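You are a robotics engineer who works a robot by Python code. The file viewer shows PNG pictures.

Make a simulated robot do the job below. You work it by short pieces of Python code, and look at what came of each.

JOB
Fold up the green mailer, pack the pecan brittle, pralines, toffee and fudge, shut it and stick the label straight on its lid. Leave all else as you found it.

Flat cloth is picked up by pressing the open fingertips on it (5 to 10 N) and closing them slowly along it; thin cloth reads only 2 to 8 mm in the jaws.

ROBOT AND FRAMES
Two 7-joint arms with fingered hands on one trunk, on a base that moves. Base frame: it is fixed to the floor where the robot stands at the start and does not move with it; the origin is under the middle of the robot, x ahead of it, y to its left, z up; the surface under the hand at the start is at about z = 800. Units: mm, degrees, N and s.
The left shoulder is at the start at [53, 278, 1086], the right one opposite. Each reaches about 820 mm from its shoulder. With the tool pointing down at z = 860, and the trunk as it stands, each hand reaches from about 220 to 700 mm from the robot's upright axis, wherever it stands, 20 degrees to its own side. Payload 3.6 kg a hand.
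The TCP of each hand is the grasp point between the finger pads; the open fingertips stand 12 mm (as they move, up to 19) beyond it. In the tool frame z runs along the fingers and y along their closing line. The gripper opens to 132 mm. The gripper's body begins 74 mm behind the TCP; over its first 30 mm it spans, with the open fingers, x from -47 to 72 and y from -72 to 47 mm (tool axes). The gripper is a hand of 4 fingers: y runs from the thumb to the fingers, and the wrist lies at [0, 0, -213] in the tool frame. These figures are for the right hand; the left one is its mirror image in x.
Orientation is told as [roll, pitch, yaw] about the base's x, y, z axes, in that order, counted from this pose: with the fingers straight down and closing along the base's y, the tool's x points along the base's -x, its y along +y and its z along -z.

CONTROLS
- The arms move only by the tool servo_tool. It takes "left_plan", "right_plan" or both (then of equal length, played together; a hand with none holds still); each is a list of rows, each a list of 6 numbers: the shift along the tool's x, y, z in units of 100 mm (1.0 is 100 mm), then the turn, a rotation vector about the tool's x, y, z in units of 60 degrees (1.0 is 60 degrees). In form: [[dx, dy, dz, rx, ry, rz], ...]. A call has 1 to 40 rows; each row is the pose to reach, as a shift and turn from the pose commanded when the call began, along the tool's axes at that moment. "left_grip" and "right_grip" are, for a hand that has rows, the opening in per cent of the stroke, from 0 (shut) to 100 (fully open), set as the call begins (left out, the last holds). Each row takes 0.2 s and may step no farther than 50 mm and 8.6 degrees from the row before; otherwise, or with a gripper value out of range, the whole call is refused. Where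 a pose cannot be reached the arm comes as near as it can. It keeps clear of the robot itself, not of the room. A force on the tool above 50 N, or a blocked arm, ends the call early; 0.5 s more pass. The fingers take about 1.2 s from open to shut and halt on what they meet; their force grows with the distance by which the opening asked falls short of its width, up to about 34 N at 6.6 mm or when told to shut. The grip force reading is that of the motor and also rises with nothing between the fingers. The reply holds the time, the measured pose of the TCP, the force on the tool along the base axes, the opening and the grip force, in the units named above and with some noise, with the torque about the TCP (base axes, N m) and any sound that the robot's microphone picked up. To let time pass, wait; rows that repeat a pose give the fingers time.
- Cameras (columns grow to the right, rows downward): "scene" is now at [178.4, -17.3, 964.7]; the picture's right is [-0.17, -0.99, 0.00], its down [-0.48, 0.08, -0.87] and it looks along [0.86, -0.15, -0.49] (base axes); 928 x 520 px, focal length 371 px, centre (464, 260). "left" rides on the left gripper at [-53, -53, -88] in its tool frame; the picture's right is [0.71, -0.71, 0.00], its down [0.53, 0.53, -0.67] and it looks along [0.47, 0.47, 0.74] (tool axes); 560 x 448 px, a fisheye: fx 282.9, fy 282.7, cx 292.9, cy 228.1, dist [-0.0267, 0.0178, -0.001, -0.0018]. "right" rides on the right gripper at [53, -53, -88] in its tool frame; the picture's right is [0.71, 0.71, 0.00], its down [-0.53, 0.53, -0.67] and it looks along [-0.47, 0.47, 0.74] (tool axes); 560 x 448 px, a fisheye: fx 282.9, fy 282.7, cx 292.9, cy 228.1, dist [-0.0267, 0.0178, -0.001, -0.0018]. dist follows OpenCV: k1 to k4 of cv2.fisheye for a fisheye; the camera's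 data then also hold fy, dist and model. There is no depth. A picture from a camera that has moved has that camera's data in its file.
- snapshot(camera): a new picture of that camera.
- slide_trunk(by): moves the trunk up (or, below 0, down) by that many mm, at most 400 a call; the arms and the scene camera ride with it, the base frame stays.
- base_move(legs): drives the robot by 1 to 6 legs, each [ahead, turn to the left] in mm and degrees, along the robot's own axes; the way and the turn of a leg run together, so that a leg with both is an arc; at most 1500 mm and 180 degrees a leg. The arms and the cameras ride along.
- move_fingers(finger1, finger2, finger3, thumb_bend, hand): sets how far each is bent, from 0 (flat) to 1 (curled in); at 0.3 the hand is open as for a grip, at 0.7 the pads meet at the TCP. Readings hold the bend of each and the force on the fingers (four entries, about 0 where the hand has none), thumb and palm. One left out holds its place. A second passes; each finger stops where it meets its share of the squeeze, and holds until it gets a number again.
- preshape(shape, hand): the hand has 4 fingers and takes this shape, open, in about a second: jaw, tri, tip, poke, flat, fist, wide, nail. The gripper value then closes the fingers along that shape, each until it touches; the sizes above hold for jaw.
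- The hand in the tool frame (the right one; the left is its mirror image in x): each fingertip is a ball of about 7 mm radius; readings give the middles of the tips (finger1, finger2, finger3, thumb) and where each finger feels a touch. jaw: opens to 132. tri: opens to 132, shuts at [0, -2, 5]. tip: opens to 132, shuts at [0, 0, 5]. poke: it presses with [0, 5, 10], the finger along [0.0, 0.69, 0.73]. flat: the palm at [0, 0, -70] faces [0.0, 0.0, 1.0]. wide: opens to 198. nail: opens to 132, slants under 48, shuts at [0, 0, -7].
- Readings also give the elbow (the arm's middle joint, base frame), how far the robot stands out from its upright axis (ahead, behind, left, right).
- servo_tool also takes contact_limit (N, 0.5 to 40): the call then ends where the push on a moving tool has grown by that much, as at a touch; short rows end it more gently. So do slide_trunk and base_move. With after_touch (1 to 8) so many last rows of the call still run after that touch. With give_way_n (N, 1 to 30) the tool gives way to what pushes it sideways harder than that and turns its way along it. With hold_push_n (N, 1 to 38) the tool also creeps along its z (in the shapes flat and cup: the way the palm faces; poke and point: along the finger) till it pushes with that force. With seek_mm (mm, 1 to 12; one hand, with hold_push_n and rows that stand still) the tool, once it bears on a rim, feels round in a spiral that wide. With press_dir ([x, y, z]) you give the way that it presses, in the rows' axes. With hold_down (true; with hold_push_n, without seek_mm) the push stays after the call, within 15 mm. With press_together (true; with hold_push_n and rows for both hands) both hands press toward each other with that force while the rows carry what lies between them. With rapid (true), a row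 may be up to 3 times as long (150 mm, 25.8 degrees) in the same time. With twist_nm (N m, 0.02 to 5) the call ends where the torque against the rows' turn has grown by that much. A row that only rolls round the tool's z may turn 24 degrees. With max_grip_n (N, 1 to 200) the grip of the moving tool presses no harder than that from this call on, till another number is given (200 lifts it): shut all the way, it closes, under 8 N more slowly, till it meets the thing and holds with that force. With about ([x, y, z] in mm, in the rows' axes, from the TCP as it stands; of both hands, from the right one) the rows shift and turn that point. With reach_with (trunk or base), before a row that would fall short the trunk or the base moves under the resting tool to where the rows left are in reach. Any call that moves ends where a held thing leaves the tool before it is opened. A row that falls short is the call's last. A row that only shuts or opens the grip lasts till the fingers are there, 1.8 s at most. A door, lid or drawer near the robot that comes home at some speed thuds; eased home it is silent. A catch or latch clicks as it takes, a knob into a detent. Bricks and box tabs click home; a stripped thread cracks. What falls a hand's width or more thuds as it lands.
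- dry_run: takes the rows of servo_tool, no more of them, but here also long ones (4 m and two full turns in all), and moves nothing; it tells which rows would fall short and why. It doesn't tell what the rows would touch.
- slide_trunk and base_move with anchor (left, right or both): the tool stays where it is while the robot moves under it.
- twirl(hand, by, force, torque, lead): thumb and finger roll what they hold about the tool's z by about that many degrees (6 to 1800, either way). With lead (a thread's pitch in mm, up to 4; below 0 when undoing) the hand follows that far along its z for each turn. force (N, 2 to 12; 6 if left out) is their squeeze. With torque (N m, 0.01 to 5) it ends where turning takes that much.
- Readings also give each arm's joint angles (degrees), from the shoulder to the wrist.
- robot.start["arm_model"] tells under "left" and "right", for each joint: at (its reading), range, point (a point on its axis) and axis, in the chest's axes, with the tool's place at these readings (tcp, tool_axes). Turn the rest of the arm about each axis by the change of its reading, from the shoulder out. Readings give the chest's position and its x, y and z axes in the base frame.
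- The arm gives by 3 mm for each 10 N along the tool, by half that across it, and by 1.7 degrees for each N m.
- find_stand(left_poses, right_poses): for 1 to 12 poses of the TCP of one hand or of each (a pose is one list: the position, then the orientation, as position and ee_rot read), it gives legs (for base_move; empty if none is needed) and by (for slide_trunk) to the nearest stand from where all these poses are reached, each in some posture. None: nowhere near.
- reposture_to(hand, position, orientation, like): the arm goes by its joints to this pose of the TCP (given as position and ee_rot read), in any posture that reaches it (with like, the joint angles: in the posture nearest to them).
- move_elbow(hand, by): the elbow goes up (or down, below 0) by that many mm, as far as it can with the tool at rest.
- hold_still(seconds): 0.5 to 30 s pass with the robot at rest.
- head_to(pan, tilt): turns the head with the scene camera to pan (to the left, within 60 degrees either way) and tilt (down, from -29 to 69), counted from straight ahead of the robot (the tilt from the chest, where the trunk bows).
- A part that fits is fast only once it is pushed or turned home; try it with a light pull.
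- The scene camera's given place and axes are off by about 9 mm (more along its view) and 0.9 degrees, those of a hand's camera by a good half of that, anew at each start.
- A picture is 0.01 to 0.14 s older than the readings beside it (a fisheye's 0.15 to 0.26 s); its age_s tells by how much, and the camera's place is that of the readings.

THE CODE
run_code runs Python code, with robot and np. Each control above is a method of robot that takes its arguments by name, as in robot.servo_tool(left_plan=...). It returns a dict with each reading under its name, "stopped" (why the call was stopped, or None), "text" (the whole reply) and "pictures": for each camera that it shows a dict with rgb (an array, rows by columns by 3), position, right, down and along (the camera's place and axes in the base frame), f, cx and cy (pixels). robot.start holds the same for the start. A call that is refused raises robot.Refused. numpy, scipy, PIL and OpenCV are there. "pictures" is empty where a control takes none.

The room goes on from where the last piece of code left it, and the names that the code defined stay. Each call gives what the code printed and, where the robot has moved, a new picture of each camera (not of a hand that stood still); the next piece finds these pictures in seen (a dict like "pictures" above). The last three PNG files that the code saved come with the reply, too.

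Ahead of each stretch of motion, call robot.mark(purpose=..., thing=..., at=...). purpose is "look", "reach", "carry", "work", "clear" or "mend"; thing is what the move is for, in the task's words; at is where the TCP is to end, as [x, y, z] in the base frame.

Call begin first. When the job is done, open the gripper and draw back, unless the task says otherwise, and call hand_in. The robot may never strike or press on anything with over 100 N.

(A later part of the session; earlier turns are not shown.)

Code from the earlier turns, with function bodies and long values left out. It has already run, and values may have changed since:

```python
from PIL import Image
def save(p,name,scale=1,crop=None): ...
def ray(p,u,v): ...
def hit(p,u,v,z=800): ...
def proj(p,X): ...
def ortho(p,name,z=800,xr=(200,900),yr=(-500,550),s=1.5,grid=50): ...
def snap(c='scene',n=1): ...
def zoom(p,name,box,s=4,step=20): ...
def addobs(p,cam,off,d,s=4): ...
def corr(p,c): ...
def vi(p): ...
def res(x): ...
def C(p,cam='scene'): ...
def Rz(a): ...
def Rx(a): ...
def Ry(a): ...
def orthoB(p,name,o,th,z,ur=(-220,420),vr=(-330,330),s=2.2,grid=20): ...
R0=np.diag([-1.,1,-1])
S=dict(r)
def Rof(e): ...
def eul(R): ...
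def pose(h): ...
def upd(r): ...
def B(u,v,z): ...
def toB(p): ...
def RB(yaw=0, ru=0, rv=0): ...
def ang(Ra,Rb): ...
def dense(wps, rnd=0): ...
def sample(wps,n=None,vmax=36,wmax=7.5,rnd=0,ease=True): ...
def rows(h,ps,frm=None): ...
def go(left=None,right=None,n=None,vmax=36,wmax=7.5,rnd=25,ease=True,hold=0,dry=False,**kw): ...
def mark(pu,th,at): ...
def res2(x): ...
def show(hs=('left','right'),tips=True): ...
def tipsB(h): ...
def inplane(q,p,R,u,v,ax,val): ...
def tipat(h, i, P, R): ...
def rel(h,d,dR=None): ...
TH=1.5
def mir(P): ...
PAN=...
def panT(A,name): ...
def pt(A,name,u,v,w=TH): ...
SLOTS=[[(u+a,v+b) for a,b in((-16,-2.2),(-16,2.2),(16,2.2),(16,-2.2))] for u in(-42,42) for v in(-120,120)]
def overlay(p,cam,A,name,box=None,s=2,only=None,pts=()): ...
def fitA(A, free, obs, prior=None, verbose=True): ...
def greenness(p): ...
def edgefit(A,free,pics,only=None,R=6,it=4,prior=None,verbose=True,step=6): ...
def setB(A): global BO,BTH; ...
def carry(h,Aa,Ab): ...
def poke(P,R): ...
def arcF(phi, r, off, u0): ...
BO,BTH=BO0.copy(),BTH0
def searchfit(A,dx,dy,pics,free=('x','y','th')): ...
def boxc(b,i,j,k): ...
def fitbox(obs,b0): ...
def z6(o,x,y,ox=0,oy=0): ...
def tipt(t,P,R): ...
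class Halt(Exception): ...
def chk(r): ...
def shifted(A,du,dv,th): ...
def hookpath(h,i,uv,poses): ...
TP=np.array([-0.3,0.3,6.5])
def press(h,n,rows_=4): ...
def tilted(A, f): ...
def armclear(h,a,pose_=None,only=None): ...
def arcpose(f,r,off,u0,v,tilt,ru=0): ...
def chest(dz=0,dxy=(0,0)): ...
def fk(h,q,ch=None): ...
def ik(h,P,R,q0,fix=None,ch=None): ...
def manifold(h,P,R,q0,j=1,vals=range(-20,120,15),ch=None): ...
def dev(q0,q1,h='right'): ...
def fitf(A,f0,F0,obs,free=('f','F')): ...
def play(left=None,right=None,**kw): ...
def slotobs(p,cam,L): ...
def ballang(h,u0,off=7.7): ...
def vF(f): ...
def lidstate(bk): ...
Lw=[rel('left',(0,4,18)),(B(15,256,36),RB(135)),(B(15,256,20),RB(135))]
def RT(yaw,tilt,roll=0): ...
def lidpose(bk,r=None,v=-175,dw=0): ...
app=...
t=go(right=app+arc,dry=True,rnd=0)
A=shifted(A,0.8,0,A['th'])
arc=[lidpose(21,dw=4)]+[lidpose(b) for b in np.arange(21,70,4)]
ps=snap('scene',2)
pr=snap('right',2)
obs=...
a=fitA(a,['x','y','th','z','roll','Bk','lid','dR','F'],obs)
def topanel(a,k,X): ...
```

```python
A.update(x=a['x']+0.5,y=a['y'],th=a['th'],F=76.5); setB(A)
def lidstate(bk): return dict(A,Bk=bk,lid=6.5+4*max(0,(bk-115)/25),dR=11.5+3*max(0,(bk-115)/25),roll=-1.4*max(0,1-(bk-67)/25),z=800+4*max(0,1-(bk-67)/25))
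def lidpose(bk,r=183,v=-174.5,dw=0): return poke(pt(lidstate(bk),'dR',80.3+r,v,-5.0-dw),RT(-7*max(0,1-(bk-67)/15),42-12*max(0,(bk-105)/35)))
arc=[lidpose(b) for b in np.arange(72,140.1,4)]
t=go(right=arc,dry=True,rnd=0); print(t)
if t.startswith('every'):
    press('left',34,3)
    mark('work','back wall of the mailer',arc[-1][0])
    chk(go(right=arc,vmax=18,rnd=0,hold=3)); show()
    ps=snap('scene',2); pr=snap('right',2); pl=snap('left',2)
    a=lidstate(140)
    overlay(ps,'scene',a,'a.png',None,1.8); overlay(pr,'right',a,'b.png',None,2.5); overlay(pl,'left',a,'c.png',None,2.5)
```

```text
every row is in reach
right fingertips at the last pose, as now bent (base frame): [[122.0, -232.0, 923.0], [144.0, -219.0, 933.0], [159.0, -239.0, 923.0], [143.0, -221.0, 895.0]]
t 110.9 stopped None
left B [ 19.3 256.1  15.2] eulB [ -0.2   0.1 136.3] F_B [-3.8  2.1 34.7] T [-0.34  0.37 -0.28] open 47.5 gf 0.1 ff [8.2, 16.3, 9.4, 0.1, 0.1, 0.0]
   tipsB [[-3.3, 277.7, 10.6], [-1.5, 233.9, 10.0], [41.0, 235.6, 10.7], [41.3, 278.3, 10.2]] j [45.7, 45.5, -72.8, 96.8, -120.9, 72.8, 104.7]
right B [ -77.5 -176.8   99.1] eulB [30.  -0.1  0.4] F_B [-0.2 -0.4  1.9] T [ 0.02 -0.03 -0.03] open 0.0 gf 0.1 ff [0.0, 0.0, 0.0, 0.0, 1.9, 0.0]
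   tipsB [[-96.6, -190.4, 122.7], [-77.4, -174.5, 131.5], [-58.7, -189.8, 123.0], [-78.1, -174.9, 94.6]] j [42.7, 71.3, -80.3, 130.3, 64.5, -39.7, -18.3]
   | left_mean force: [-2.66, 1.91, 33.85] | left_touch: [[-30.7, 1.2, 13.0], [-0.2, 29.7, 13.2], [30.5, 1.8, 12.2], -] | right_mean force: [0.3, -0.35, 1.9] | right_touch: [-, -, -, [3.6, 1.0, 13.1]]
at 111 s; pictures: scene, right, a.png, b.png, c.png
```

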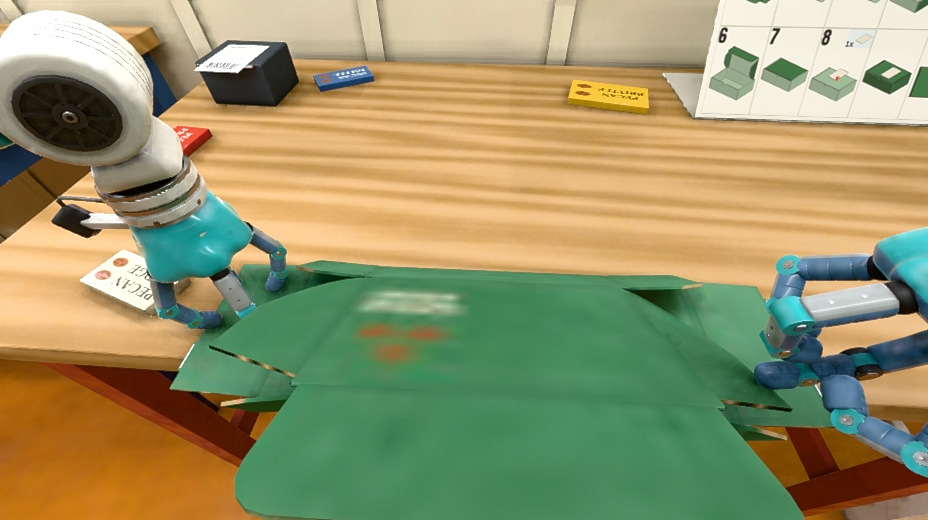

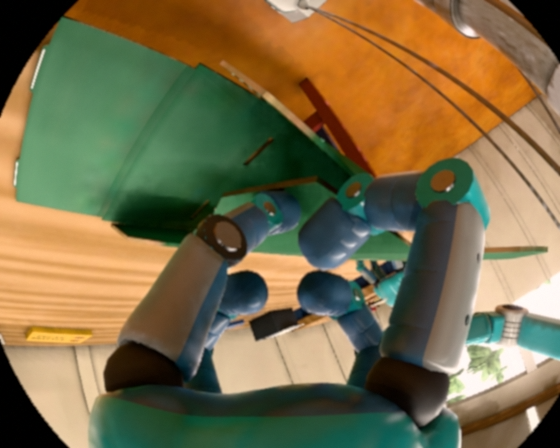

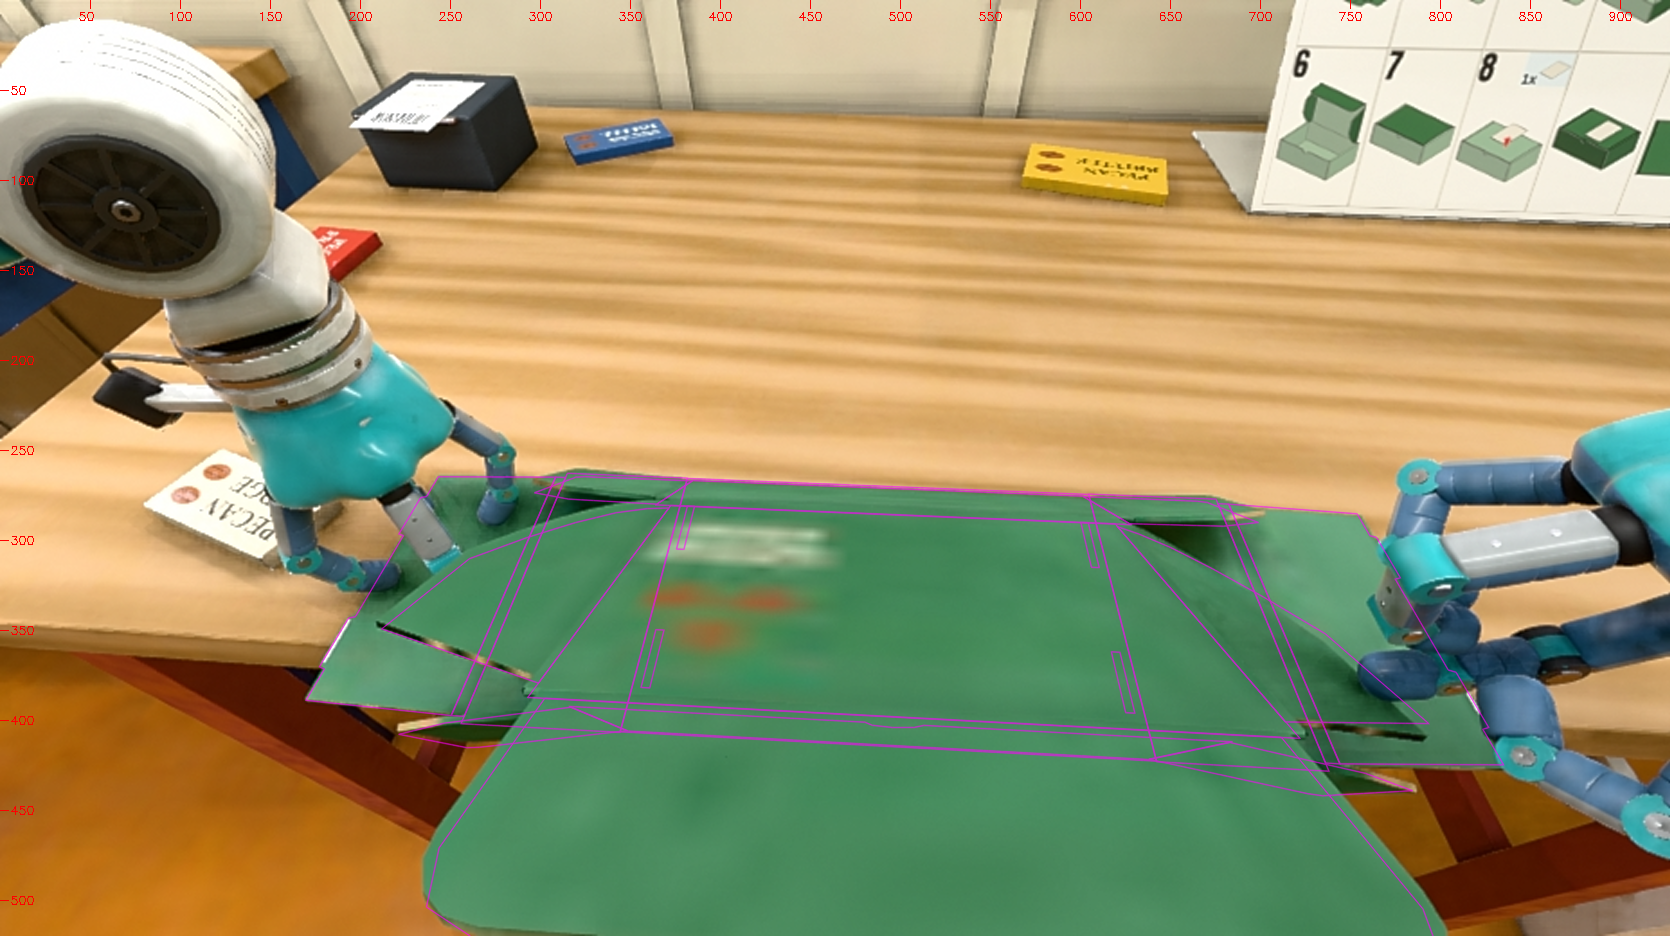

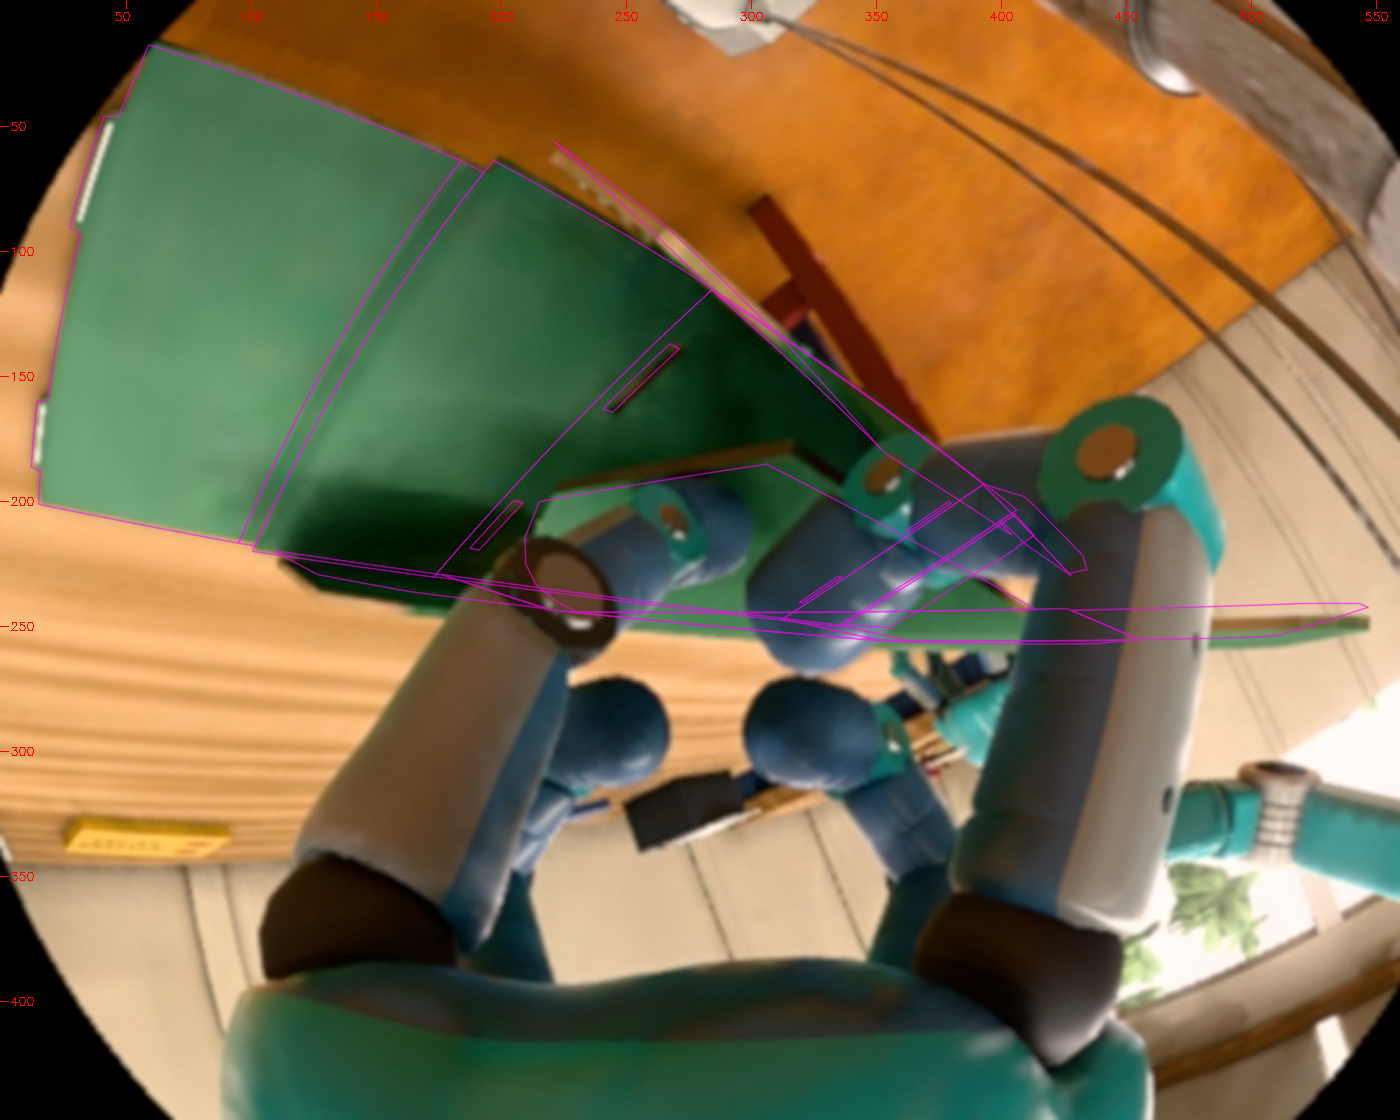

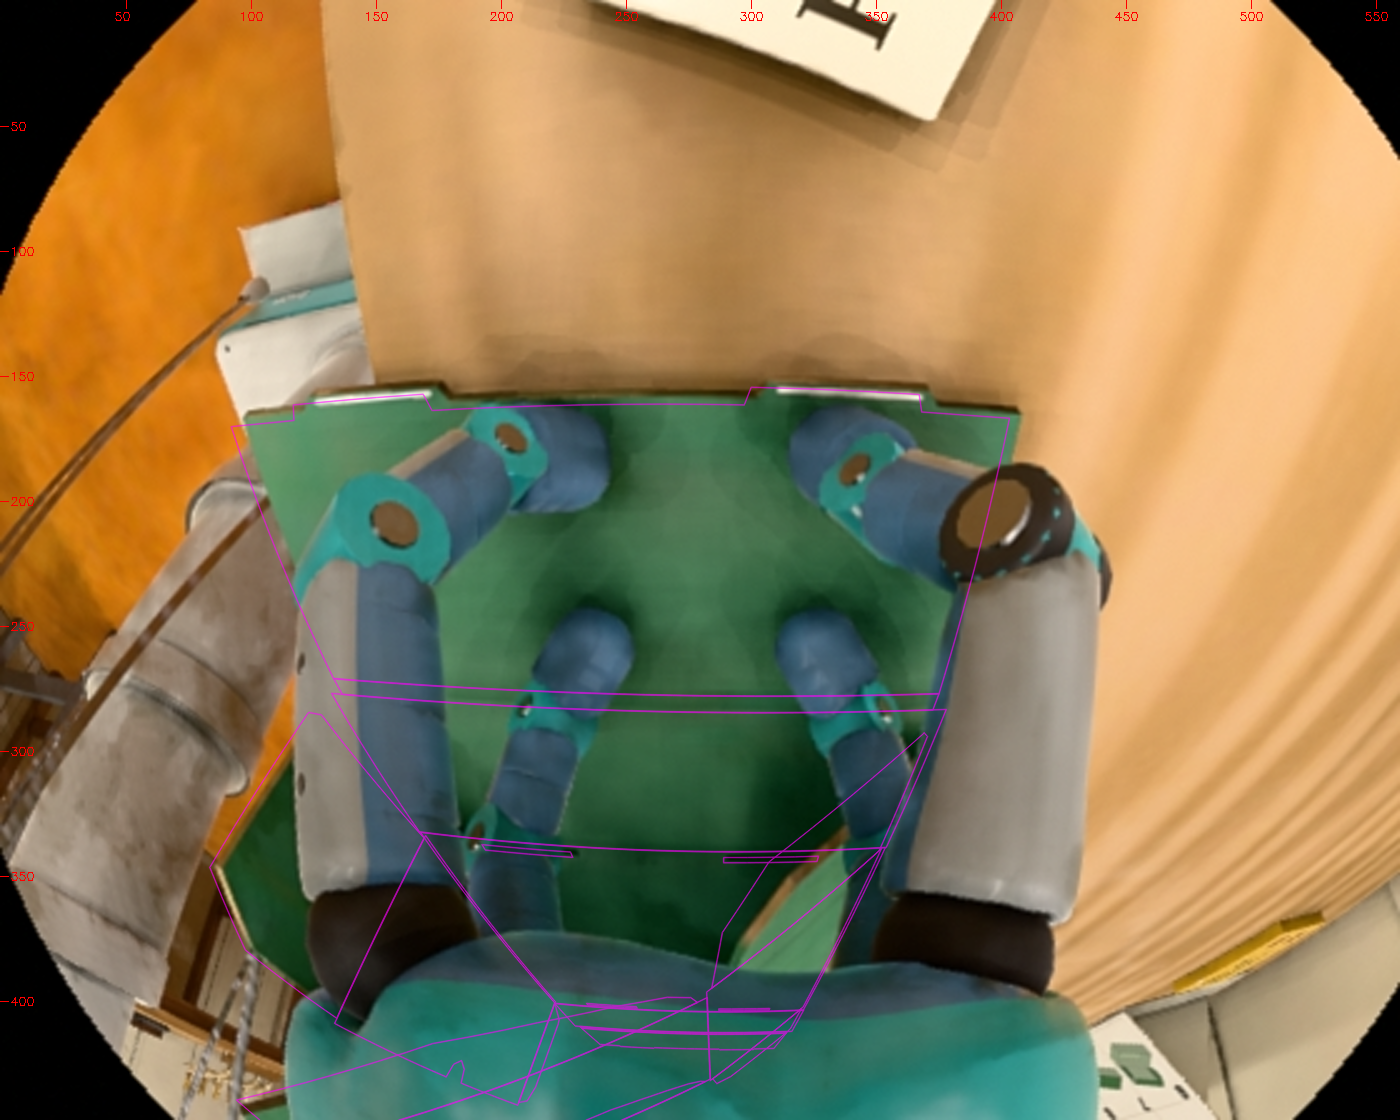

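```python
import inspect
for k,v in PAN.items(): print(k,v)
print(SLOTS,TH)
print({k:(v if k!='pictures' and k!='text' else '') for k,v in S.items()})
p=snap('scene',2); Image.fromarray(p['rgb']).resize((1392,780)).save('a.png')
pl=snap('left'); pr=snap('right'); Image.fromarray(np.hstack([pl['rgb'],pr['rgb']])).save('b.png')
```

```text
base (None, None, [(-80.3, -126.8), (-80.3, 126.8), (80.3, 126.8), (80.3, -126.8)])
F ('base', ('u', -80.3, -1), [(-80.3, -123.3), (-157.5, -123.3), (-157.5, -11), (-150, -8), (-146.5, 0), (-150, 8), (-157.5, 11), (-157.5, 123.3), (-80.3, 123.3)])
Bk ('base', ('u', 80.3, 1), [(80.3, -123.3), (157.5, -123.3), (157.5, 123.3), (80.3, 123.3)])
lid ('Bk', ('u', 157.5, 1), [(157.5, -115.3), (313, -115.3), (313, 115.3), (157.5, 115.3)])
tuck ('lid', ('u', 313, 1), [(313, -110), (366, -110), (380, -104), (386, -90), (386, 90), (380, 104), (366, 110), (313, 110)])
eFL ('F', ('v', 123.3, 1), [(-81.5, 123.3), (-82, 193), (-85, 197.5), (-139, 197.5), (-152, 172.5), (-155.5, 123.3)])
eBL ('Bk', ('v', 123.3, 1), [(81.5, 123.3), (82, 193), (85, 197.5), (139, 197.5), (152, 172.5), (155.5, 123.3)])
dL ('lid', ('v', 115.3, 1), [(161, 115.3), (163, 126), (170, 140), (184, 155), (203, 170), (226, 184), (281, 184), (306, 115.3)])
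SL ('base', ('v', 126.8, 1), [(-80.6, 126.8), (-80.6, 205), (80.6, 205), (80.6, 126.8)])
TL ('SL', ('v', 205, 1), [(-77, 205), (-77, 211.5), (77, 211.5), (77, 205)])
IL ('TL', ('v', 211.5, 1), [(-77, 211.5), (-73.4, 287), (-57, 287), (-56, 290.3), (-28, 290.3), (-27, 287), (27, 287), (28, 290.3), (56, 290.3), (57, 287), (73.4, 287), (77, 211.5)])
eFR ('F', ('v', -123.3, -1), [(-81.5, -123.3), (-82, -193), (-85, -197.5), (-139, -197.5), (-152, -172.5), (-155.5, -123.3)])
eBR ('Bk', ('v', -123.3, -1), [(81.5, -123.3), (82, -193), (85, -197.5), (139, -197.5), (152, -172.5), (155.5, -123.3)])
dR ('lid', ('v', -115.3, -1), [(161, -115.3), (163, -126), (170, -140), (184, -155), (203, -170), (226, -184), (281, -184), (306, -115.3)])
SR ('base', ('v', -126.8, -1), [(-80.6, -126.8), (-80.6, -205), (80.6, -205), (80.6, -126.8)])
TR ('SR', ('v', -205, -1), [(-77, -205), (-77, -211.5), (77, -211.5), (77, -205)])
IR ('TR', ('v', -211.5, -1), [(-77, -211.5), (-73.4, -287), (-57, -287), (-56, -290.3), (-28, -290.3), (-27, -287), (27, -287), (28, -290.3), (56, -290.3), (57, -287), (73.4, -287), (77, -211.5)])
[[(-58, -122.2), (-58, -117.8), (-26, -117.8), (-26, -122.2)], [(-58, 117.8), (-58, 122.2), (-26, 122.2), (-26, 117.8)], [(26, -122.2), (26, -117.8), (58, -117.8), (58, -122.2)], [(26, 117.8), (26, 122.2), (58, 122.2), (58, 117.8)]] 1.5
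{'stopped': None, 'text': '', 'time_s': 110.9, 'left_position': [320.9, 185.7, 815.2], 'left_ee_rot': [-0.2, 0.1, 125.0], 'left_wrist_force': [-3.3, 2.8, 34.7], 'left_torque': [-0.26, 0.43, -0.28], 'left_opening': 47.5, 'left_grasp_force': 0.1, 'left_shape': 'jaw', 'left_bend': [0.56, 0.56, 0.56, 0.55], 'left_finger forces': [8.2, 16.3, 9.4, 0.1, 0.1, 0.0], 'left_fingertips': [[-31.3, 0.1, 4.5], [0.3, 30.4, 5.1], [29.8, -0.2, 4.6], [0.5, -31.2, 5.1]], 'left_joint angles': [45.7, 45.5, -72.8, 96.8, -120.9, 72.8, 104.7], 'left_elbow': [203.3, 431.3, 1129.2], 'right_position': [141.4, -220.0, 899.1], 'right_ee_rot': [30.0, -0.1, -10.9], 'right_wrist_force': [-0.3, -0.3, 1.9], 'right_torque': [0.01, -0.03, -0.03], 'right_opening': 0.0, 'right_grasp_force': 0.1, 'right_shape': 'poke', 'right_bend': [0.77, 0.77, 0.77, 0.9], 'right_finger forces': [0.0, 0.0, 0.0, 0.0, 1.9, 0.0], 'right_fingertips': [[19.1, 0.2, -27.2], [-0.2, 18.2, -26.9], [-18.8, 0.6, -27.2], [0.6, -0.6, 4.9]], 'right_joint angles': [42.7, 71.3, -80.3, 130.3, 64.5, -39.7, -18.3], 'right_elbow': [-4.5, -556.1, 1203.9], 'trunk travel left (down, up)': [-549.0, 127.0], 'robot x, y, heading': [-103.0, 11.8, -8.1], 'stands out': [448.0, 260.0, 521.0, 618.0], 'chest position': [-103.1, 13.8, 1272.6], 'chest axes': [[0.9907, -0.1359, -0.0025], [0.1359, 0.9907, 0.0007], [0.0024, -0.0011, 1.0]], 'head pan, tilt': [0.1, 48.1], 'pictures': '', "left joints allow a turn about the tool's z of": [290.0, -100.0], "right joints allow a turn about the tool's z of": [240.0, -260.0], 'left_mean force': [-2.66, 1.91, 33.85], 'left_still pressing with': 34, 'left_touch': [[-30.7, 1.2, 13.0], [-0.2, 29.7, 13.2], [30.5, 1.8, 12.2], None], 'right_mean force': [0.3, -0.35, 1.9], 'right_touch': [None, None, None, [3.6, 1.0, 13.1]], 'stopped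 in row 8 (right hand)': "the force on the tool changed by as much as was asked; the commanded pose now lies on the row's line, as far along as the tool got", 'cut short': 'leg 1', 'stopped in row 4 (left hand)': 'the held thing left the tool; the commanded pose is now the measured one', 'right hand out of reach, approached as far as the arm can': 'row 1'}
at 111 s; pictures: a.png, b.png
```

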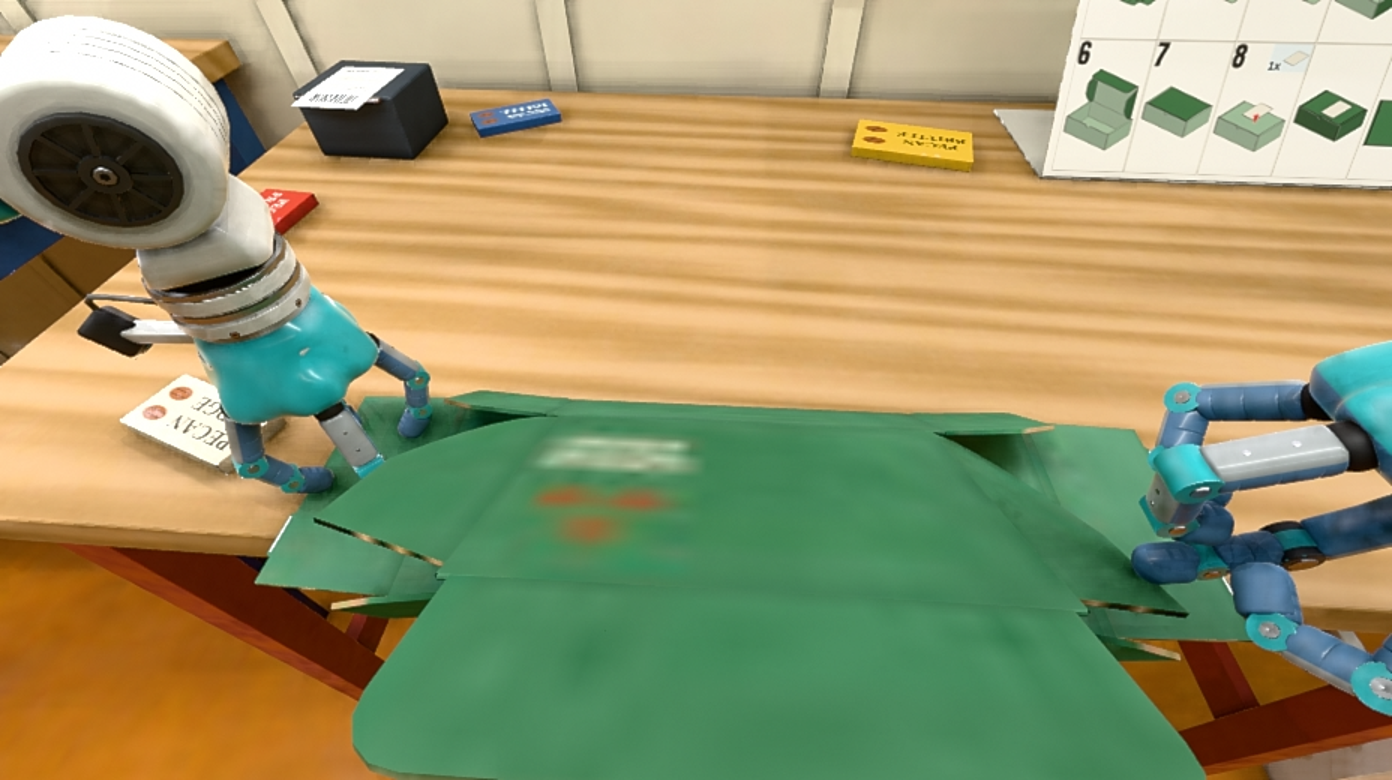

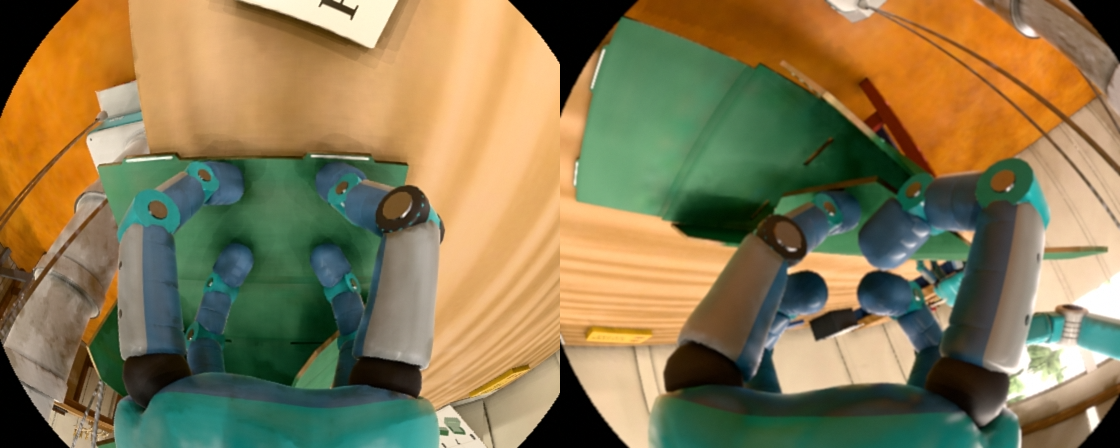

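```python
show()
for bk in (145,140,130,120,110,100,90,80,72):
    p,R=lidpose(bk); print(bk,toB(p+R@TP).round(1),eul(Rz(-BTH)@R).round(1))
print(BO,BTH)
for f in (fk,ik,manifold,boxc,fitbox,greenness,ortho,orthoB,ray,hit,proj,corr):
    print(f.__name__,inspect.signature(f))
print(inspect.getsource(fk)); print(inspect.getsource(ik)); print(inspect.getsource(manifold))
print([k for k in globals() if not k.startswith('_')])
```

```text
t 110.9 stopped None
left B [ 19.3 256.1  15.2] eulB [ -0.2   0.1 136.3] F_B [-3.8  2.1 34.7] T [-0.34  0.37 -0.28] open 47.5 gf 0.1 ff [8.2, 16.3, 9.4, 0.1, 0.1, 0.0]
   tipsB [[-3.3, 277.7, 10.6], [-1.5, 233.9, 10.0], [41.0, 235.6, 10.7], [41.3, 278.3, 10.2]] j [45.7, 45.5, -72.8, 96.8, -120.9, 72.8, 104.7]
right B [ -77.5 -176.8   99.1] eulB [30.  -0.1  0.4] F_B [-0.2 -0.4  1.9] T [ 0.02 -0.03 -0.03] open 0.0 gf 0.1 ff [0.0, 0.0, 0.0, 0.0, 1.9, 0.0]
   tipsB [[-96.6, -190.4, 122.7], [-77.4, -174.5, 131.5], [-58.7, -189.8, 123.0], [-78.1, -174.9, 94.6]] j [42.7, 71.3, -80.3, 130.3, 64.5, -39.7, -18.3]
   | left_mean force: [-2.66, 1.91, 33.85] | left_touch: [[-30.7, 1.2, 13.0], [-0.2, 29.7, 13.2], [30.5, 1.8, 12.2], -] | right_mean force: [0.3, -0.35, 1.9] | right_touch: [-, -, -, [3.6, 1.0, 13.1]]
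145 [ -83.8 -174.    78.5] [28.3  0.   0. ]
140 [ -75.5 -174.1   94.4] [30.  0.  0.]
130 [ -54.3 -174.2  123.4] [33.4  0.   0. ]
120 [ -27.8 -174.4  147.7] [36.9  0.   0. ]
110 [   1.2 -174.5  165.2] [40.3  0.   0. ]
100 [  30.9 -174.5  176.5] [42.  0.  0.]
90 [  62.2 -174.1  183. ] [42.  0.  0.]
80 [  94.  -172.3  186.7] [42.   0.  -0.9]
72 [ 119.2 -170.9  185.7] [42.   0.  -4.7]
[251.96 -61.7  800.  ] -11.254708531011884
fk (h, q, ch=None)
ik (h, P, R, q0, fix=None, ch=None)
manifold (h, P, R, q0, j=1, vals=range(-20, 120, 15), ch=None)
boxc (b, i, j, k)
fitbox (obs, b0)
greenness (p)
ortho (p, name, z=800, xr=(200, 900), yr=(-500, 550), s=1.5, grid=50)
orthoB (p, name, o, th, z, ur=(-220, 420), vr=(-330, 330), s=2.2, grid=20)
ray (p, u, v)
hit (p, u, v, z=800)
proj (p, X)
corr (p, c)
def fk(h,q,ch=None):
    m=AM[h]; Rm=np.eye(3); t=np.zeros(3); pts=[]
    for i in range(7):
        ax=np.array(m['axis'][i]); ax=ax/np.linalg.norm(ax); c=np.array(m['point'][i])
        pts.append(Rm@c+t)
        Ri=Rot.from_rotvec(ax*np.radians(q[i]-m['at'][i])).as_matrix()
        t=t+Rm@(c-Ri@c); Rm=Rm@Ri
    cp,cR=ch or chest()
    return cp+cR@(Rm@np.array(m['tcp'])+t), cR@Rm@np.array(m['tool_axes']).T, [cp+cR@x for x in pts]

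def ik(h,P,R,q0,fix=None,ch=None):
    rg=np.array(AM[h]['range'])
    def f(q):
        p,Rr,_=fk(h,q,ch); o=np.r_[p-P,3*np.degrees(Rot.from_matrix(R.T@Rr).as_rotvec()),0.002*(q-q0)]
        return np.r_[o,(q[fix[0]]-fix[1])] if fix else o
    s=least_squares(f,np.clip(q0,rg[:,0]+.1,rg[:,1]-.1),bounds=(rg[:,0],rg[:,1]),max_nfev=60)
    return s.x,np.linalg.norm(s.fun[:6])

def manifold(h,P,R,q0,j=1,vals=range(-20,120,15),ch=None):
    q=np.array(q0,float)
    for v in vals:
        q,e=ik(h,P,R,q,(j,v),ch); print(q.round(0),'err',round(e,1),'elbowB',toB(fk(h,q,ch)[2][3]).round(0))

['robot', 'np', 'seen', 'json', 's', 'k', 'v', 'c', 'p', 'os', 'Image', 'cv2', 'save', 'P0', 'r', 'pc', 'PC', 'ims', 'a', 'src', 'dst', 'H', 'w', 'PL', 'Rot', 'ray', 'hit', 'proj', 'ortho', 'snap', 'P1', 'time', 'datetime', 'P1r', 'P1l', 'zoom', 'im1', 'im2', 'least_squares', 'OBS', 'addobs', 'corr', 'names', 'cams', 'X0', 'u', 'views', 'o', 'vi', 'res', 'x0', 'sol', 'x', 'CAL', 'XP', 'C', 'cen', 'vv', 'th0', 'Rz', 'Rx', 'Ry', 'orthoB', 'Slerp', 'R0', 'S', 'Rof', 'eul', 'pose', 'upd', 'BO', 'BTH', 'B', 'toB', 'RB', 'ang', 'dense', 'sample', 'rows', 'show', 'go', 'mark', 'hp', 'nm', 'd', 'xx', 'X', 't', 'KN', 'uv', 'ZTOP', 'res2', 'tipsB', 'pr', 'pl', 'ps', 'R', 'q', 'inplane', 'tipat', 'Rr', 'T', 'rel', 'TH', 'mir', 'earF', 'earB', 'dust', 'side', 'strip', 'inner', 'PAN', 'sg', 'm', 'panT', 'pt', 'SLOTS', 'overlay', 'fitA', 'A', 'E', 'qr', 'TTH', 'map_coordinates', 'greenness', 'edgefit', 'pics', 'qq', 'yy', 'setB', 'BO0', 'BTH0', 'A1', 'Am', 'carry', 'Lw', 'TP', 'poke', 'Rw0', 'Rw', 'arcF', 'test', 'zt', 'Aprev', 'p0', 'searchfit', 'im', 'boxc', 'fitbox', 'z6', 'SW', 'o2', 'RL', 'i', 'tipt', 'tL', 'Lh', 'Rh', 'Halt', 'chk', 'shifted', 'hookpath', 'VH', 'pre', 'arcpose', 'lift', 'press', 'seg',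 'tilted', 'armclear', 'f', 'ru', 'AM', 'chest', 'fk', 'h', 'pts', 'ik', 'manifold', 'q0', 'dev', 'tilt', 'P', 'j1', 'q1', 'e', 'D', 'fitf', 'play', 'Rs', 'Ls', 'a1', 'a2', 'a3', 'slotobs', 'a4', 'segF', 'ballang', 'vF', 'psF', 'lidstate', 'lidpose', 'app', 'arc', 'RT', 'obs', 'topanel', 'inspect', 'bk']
at 111 s; pictures: none, as the robot has not moved
```

```python
def lp(bk,**k):
    a=dict(A,Bk=bk,lid=6.5+4*max(0,(bk-115)/25),dR=11.5+3*max(0,(bk-115)/25))
    return poke(pt(a,'dR',80.3+183,-174.5,-5.0),RT(0,42-12*max(0,(bk-105)/35)))
w=[lp(b) for b in (135,128,120,110,100,90,82,76,71)]
mark('clear','mailer back wall',w[-1][0])
r=go(right=w,vmax=28,rnd=0,hold=2)
show(); print(r['text'])
```

```text
t 114.5 stopped None
left B [ 19.4 256.2  15.3] eulB [ -0.2  -0.1 136.5] F_B [-2.6  1.4 33.8] T [-0.21  0.41 -0.14] open 48.0 gf 0.2 ff [11.8, 14.1, 8.6, 0.0, 0.0, 0.0]
   tipsB [[-3.3, 277.7, 10.9], [-1.3, 234.0, 10.1], [41.2, 235.8, 10.6], [41.3, 278.5, 10.3]] j [45.8, 45.4, -72.9, 96.8, -120.9, 73.1, 105.0]
right B [ 124.4 -178.   182. ] eulB [41.8  0.2 -0. ] F_B [0.1 0.7 0.3] T [ 0.04 -0.    0.  ] open 0.0 gf 0.0 ff [0.0, 0.0, 0.0, 0.0, 0.1, 0.1]
   tipsB [[105.3, -196.0, 202.5], [124.7, -182.4, 214.2], [143.2, -195.7, 202.6], [124.4, -174.2, 177.9]] j [55.0, 62.6, -67.3, 92.0, 117.2, -50.9, -63.9]
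   | left_mean force: [-2.51, 2.02, 34.48] | left_touch: [[-31.3, 0.6, 13.1], [0.8, 29.7, 13.4], [29.7, 0.8, 13.2], -] | right_mean force: [0.06, -0.21, -0.13]
time_s: 114.5
left_position: [321.0, 185.8, 815.3]
left_ee_rot: [-0.2, -0.1, 125.2]
left_wrist_force: [-2.3, 1.9, 33.8]
left_mean force: [-2.51, 2.02, 34.48]
left_still pressing with: 34
left_torque: [-0.13, 0.44, -0.14]
left_opening: 48.0
left_grasp_force: 0.2
left_shape: jaw
left_bend: [0.55, 0.56, 0.56, 0.55]
left_finger forces: [11.8, 14.1, 8.6, 0.0, 0.0, 0.0]
left_fingertips: [[-31.3, 0.1, 4.5], [0.3, 30.4, 5.1], [29.8, -0.2, 4.6], [0.5, -31.2, 5.1]]
left_touch: [[-31.3, 0.6, 13.1], [0.8, 29.7, 13.4], [29.7, 0.8, 13.2], -]
left_joint angles: [45.8, 45.4, -72.9, 96.8, -120.9, 73.1, 105.0]
left_elbow: [203.6, 430.7, 1124.5]
right_position: [339.2, -260.6, 982.0]
right_ee_rot: [41.8, 0.2, -11.3]
right_wrist_force: [0.2, 0.7, 0.3]
right_mean force: [0.06, -0.21, -0.13]
right_torque: [0.04, -0.01, 0.0]
right_opening: 0.0
right_grasp_force: 0.0
right_shape: poke
right_bend: [0.77, 0.77, 0.77, 0.9]
right_finger forces: [0.0, 0.0, 0.0, 0.0, 0.1, 0.1]
right_fingertips: [[19.1, 0.2, -27.2], [-0.2, 18.2, -26.9], [-18.8, 0.6, -27.2], [0.0, 0.1, 5.6]]
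right_joint angles: [55.0, 62.6, -67.3, 92.0, 117.2, -50.9, -63.9]
right_elbow: [64.4, -526.1, 1219.0]
right joints allow a turn about the tool's z of: [260.0, -110.0]
trunk travel left (down, up): [-549.0, 127.0]
robot x, y, heading: [-102.9, 11.8, -8.1]
stands out: [544.0, 260.0, 520.0, 579.0]
chest position: [-102.8, 13.8, 1272.6]
chest axes: [[0.9907, -0.1359, -0.0027], [0.1359, 0.9907, 0.0008], [0.0026, -0.0011, 1.0]]
head pan, tilt: [0.1, 48.1]
at 114 s; pictures: scene, right
```

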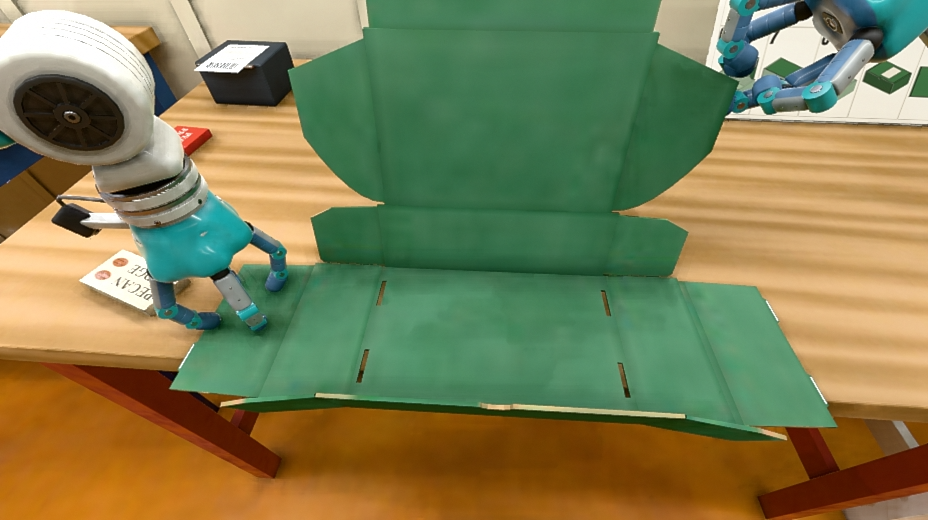

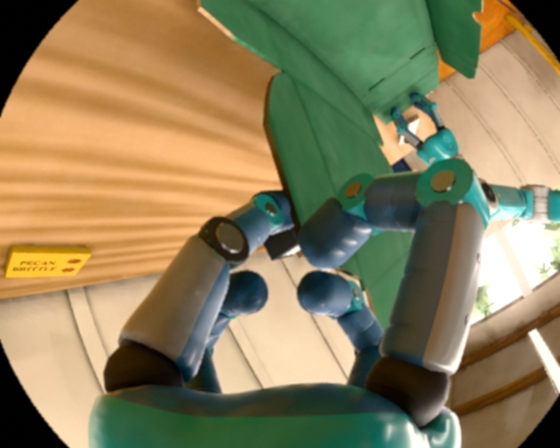

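```python
ps=snap('scene',3); pr=snap('right',2); pl=snap('left',2)
A=dict(A,Bk=76,lid=4,dR=6,dL=0,eBL=0,eBR=0,tuck=0)
A=edgefit(A,['x','y','th','Bk','lid','dR','dL','eBL','eBR','tuck','F','eFL','eFR'],[(ps,'scene'),(pr,'right'),(pl,'left')],R=9,it=5)
overlay(ps,'scene',A,'a.png',s=1.6)
im=np.hstack([overlay(pl,'left',A,None,s=1.5),overlay(pr,'right',A,None,s=1.5)]); Image.fromarray(im).save('b.png')
print(toB([A['x'],A['y'],800]))
```

```text
{'x': 252.0, 'y': -61.8, 'th': -11.5, 'Bk': 75.4, 'lid': 1.0, 'dR': 8.1, 'dL': 0.8, 'eBL': -1.2, 'eBR': 0.4, 'tuck': 5.0, 'F': 77.2, 'eFL': -6.9, 'eFR': -7.1} n {'Bk': 1, 'F': 76, 'IL': 90, 'IR': 43, 'SL': 14, 'SR': 7, 'TL': 1, 'TR': 0, 'base': 42, 'dL': 39, 'dR': 53, 'eBL': 33, 'eBR': 33, 'eFL': 53, 'eFR': 19, 'lid': 12, 'tuck': 8} med 0.39
[ 0.04 -0.08  0.  ]
at 114 s; pictures: a.png, b.png
```

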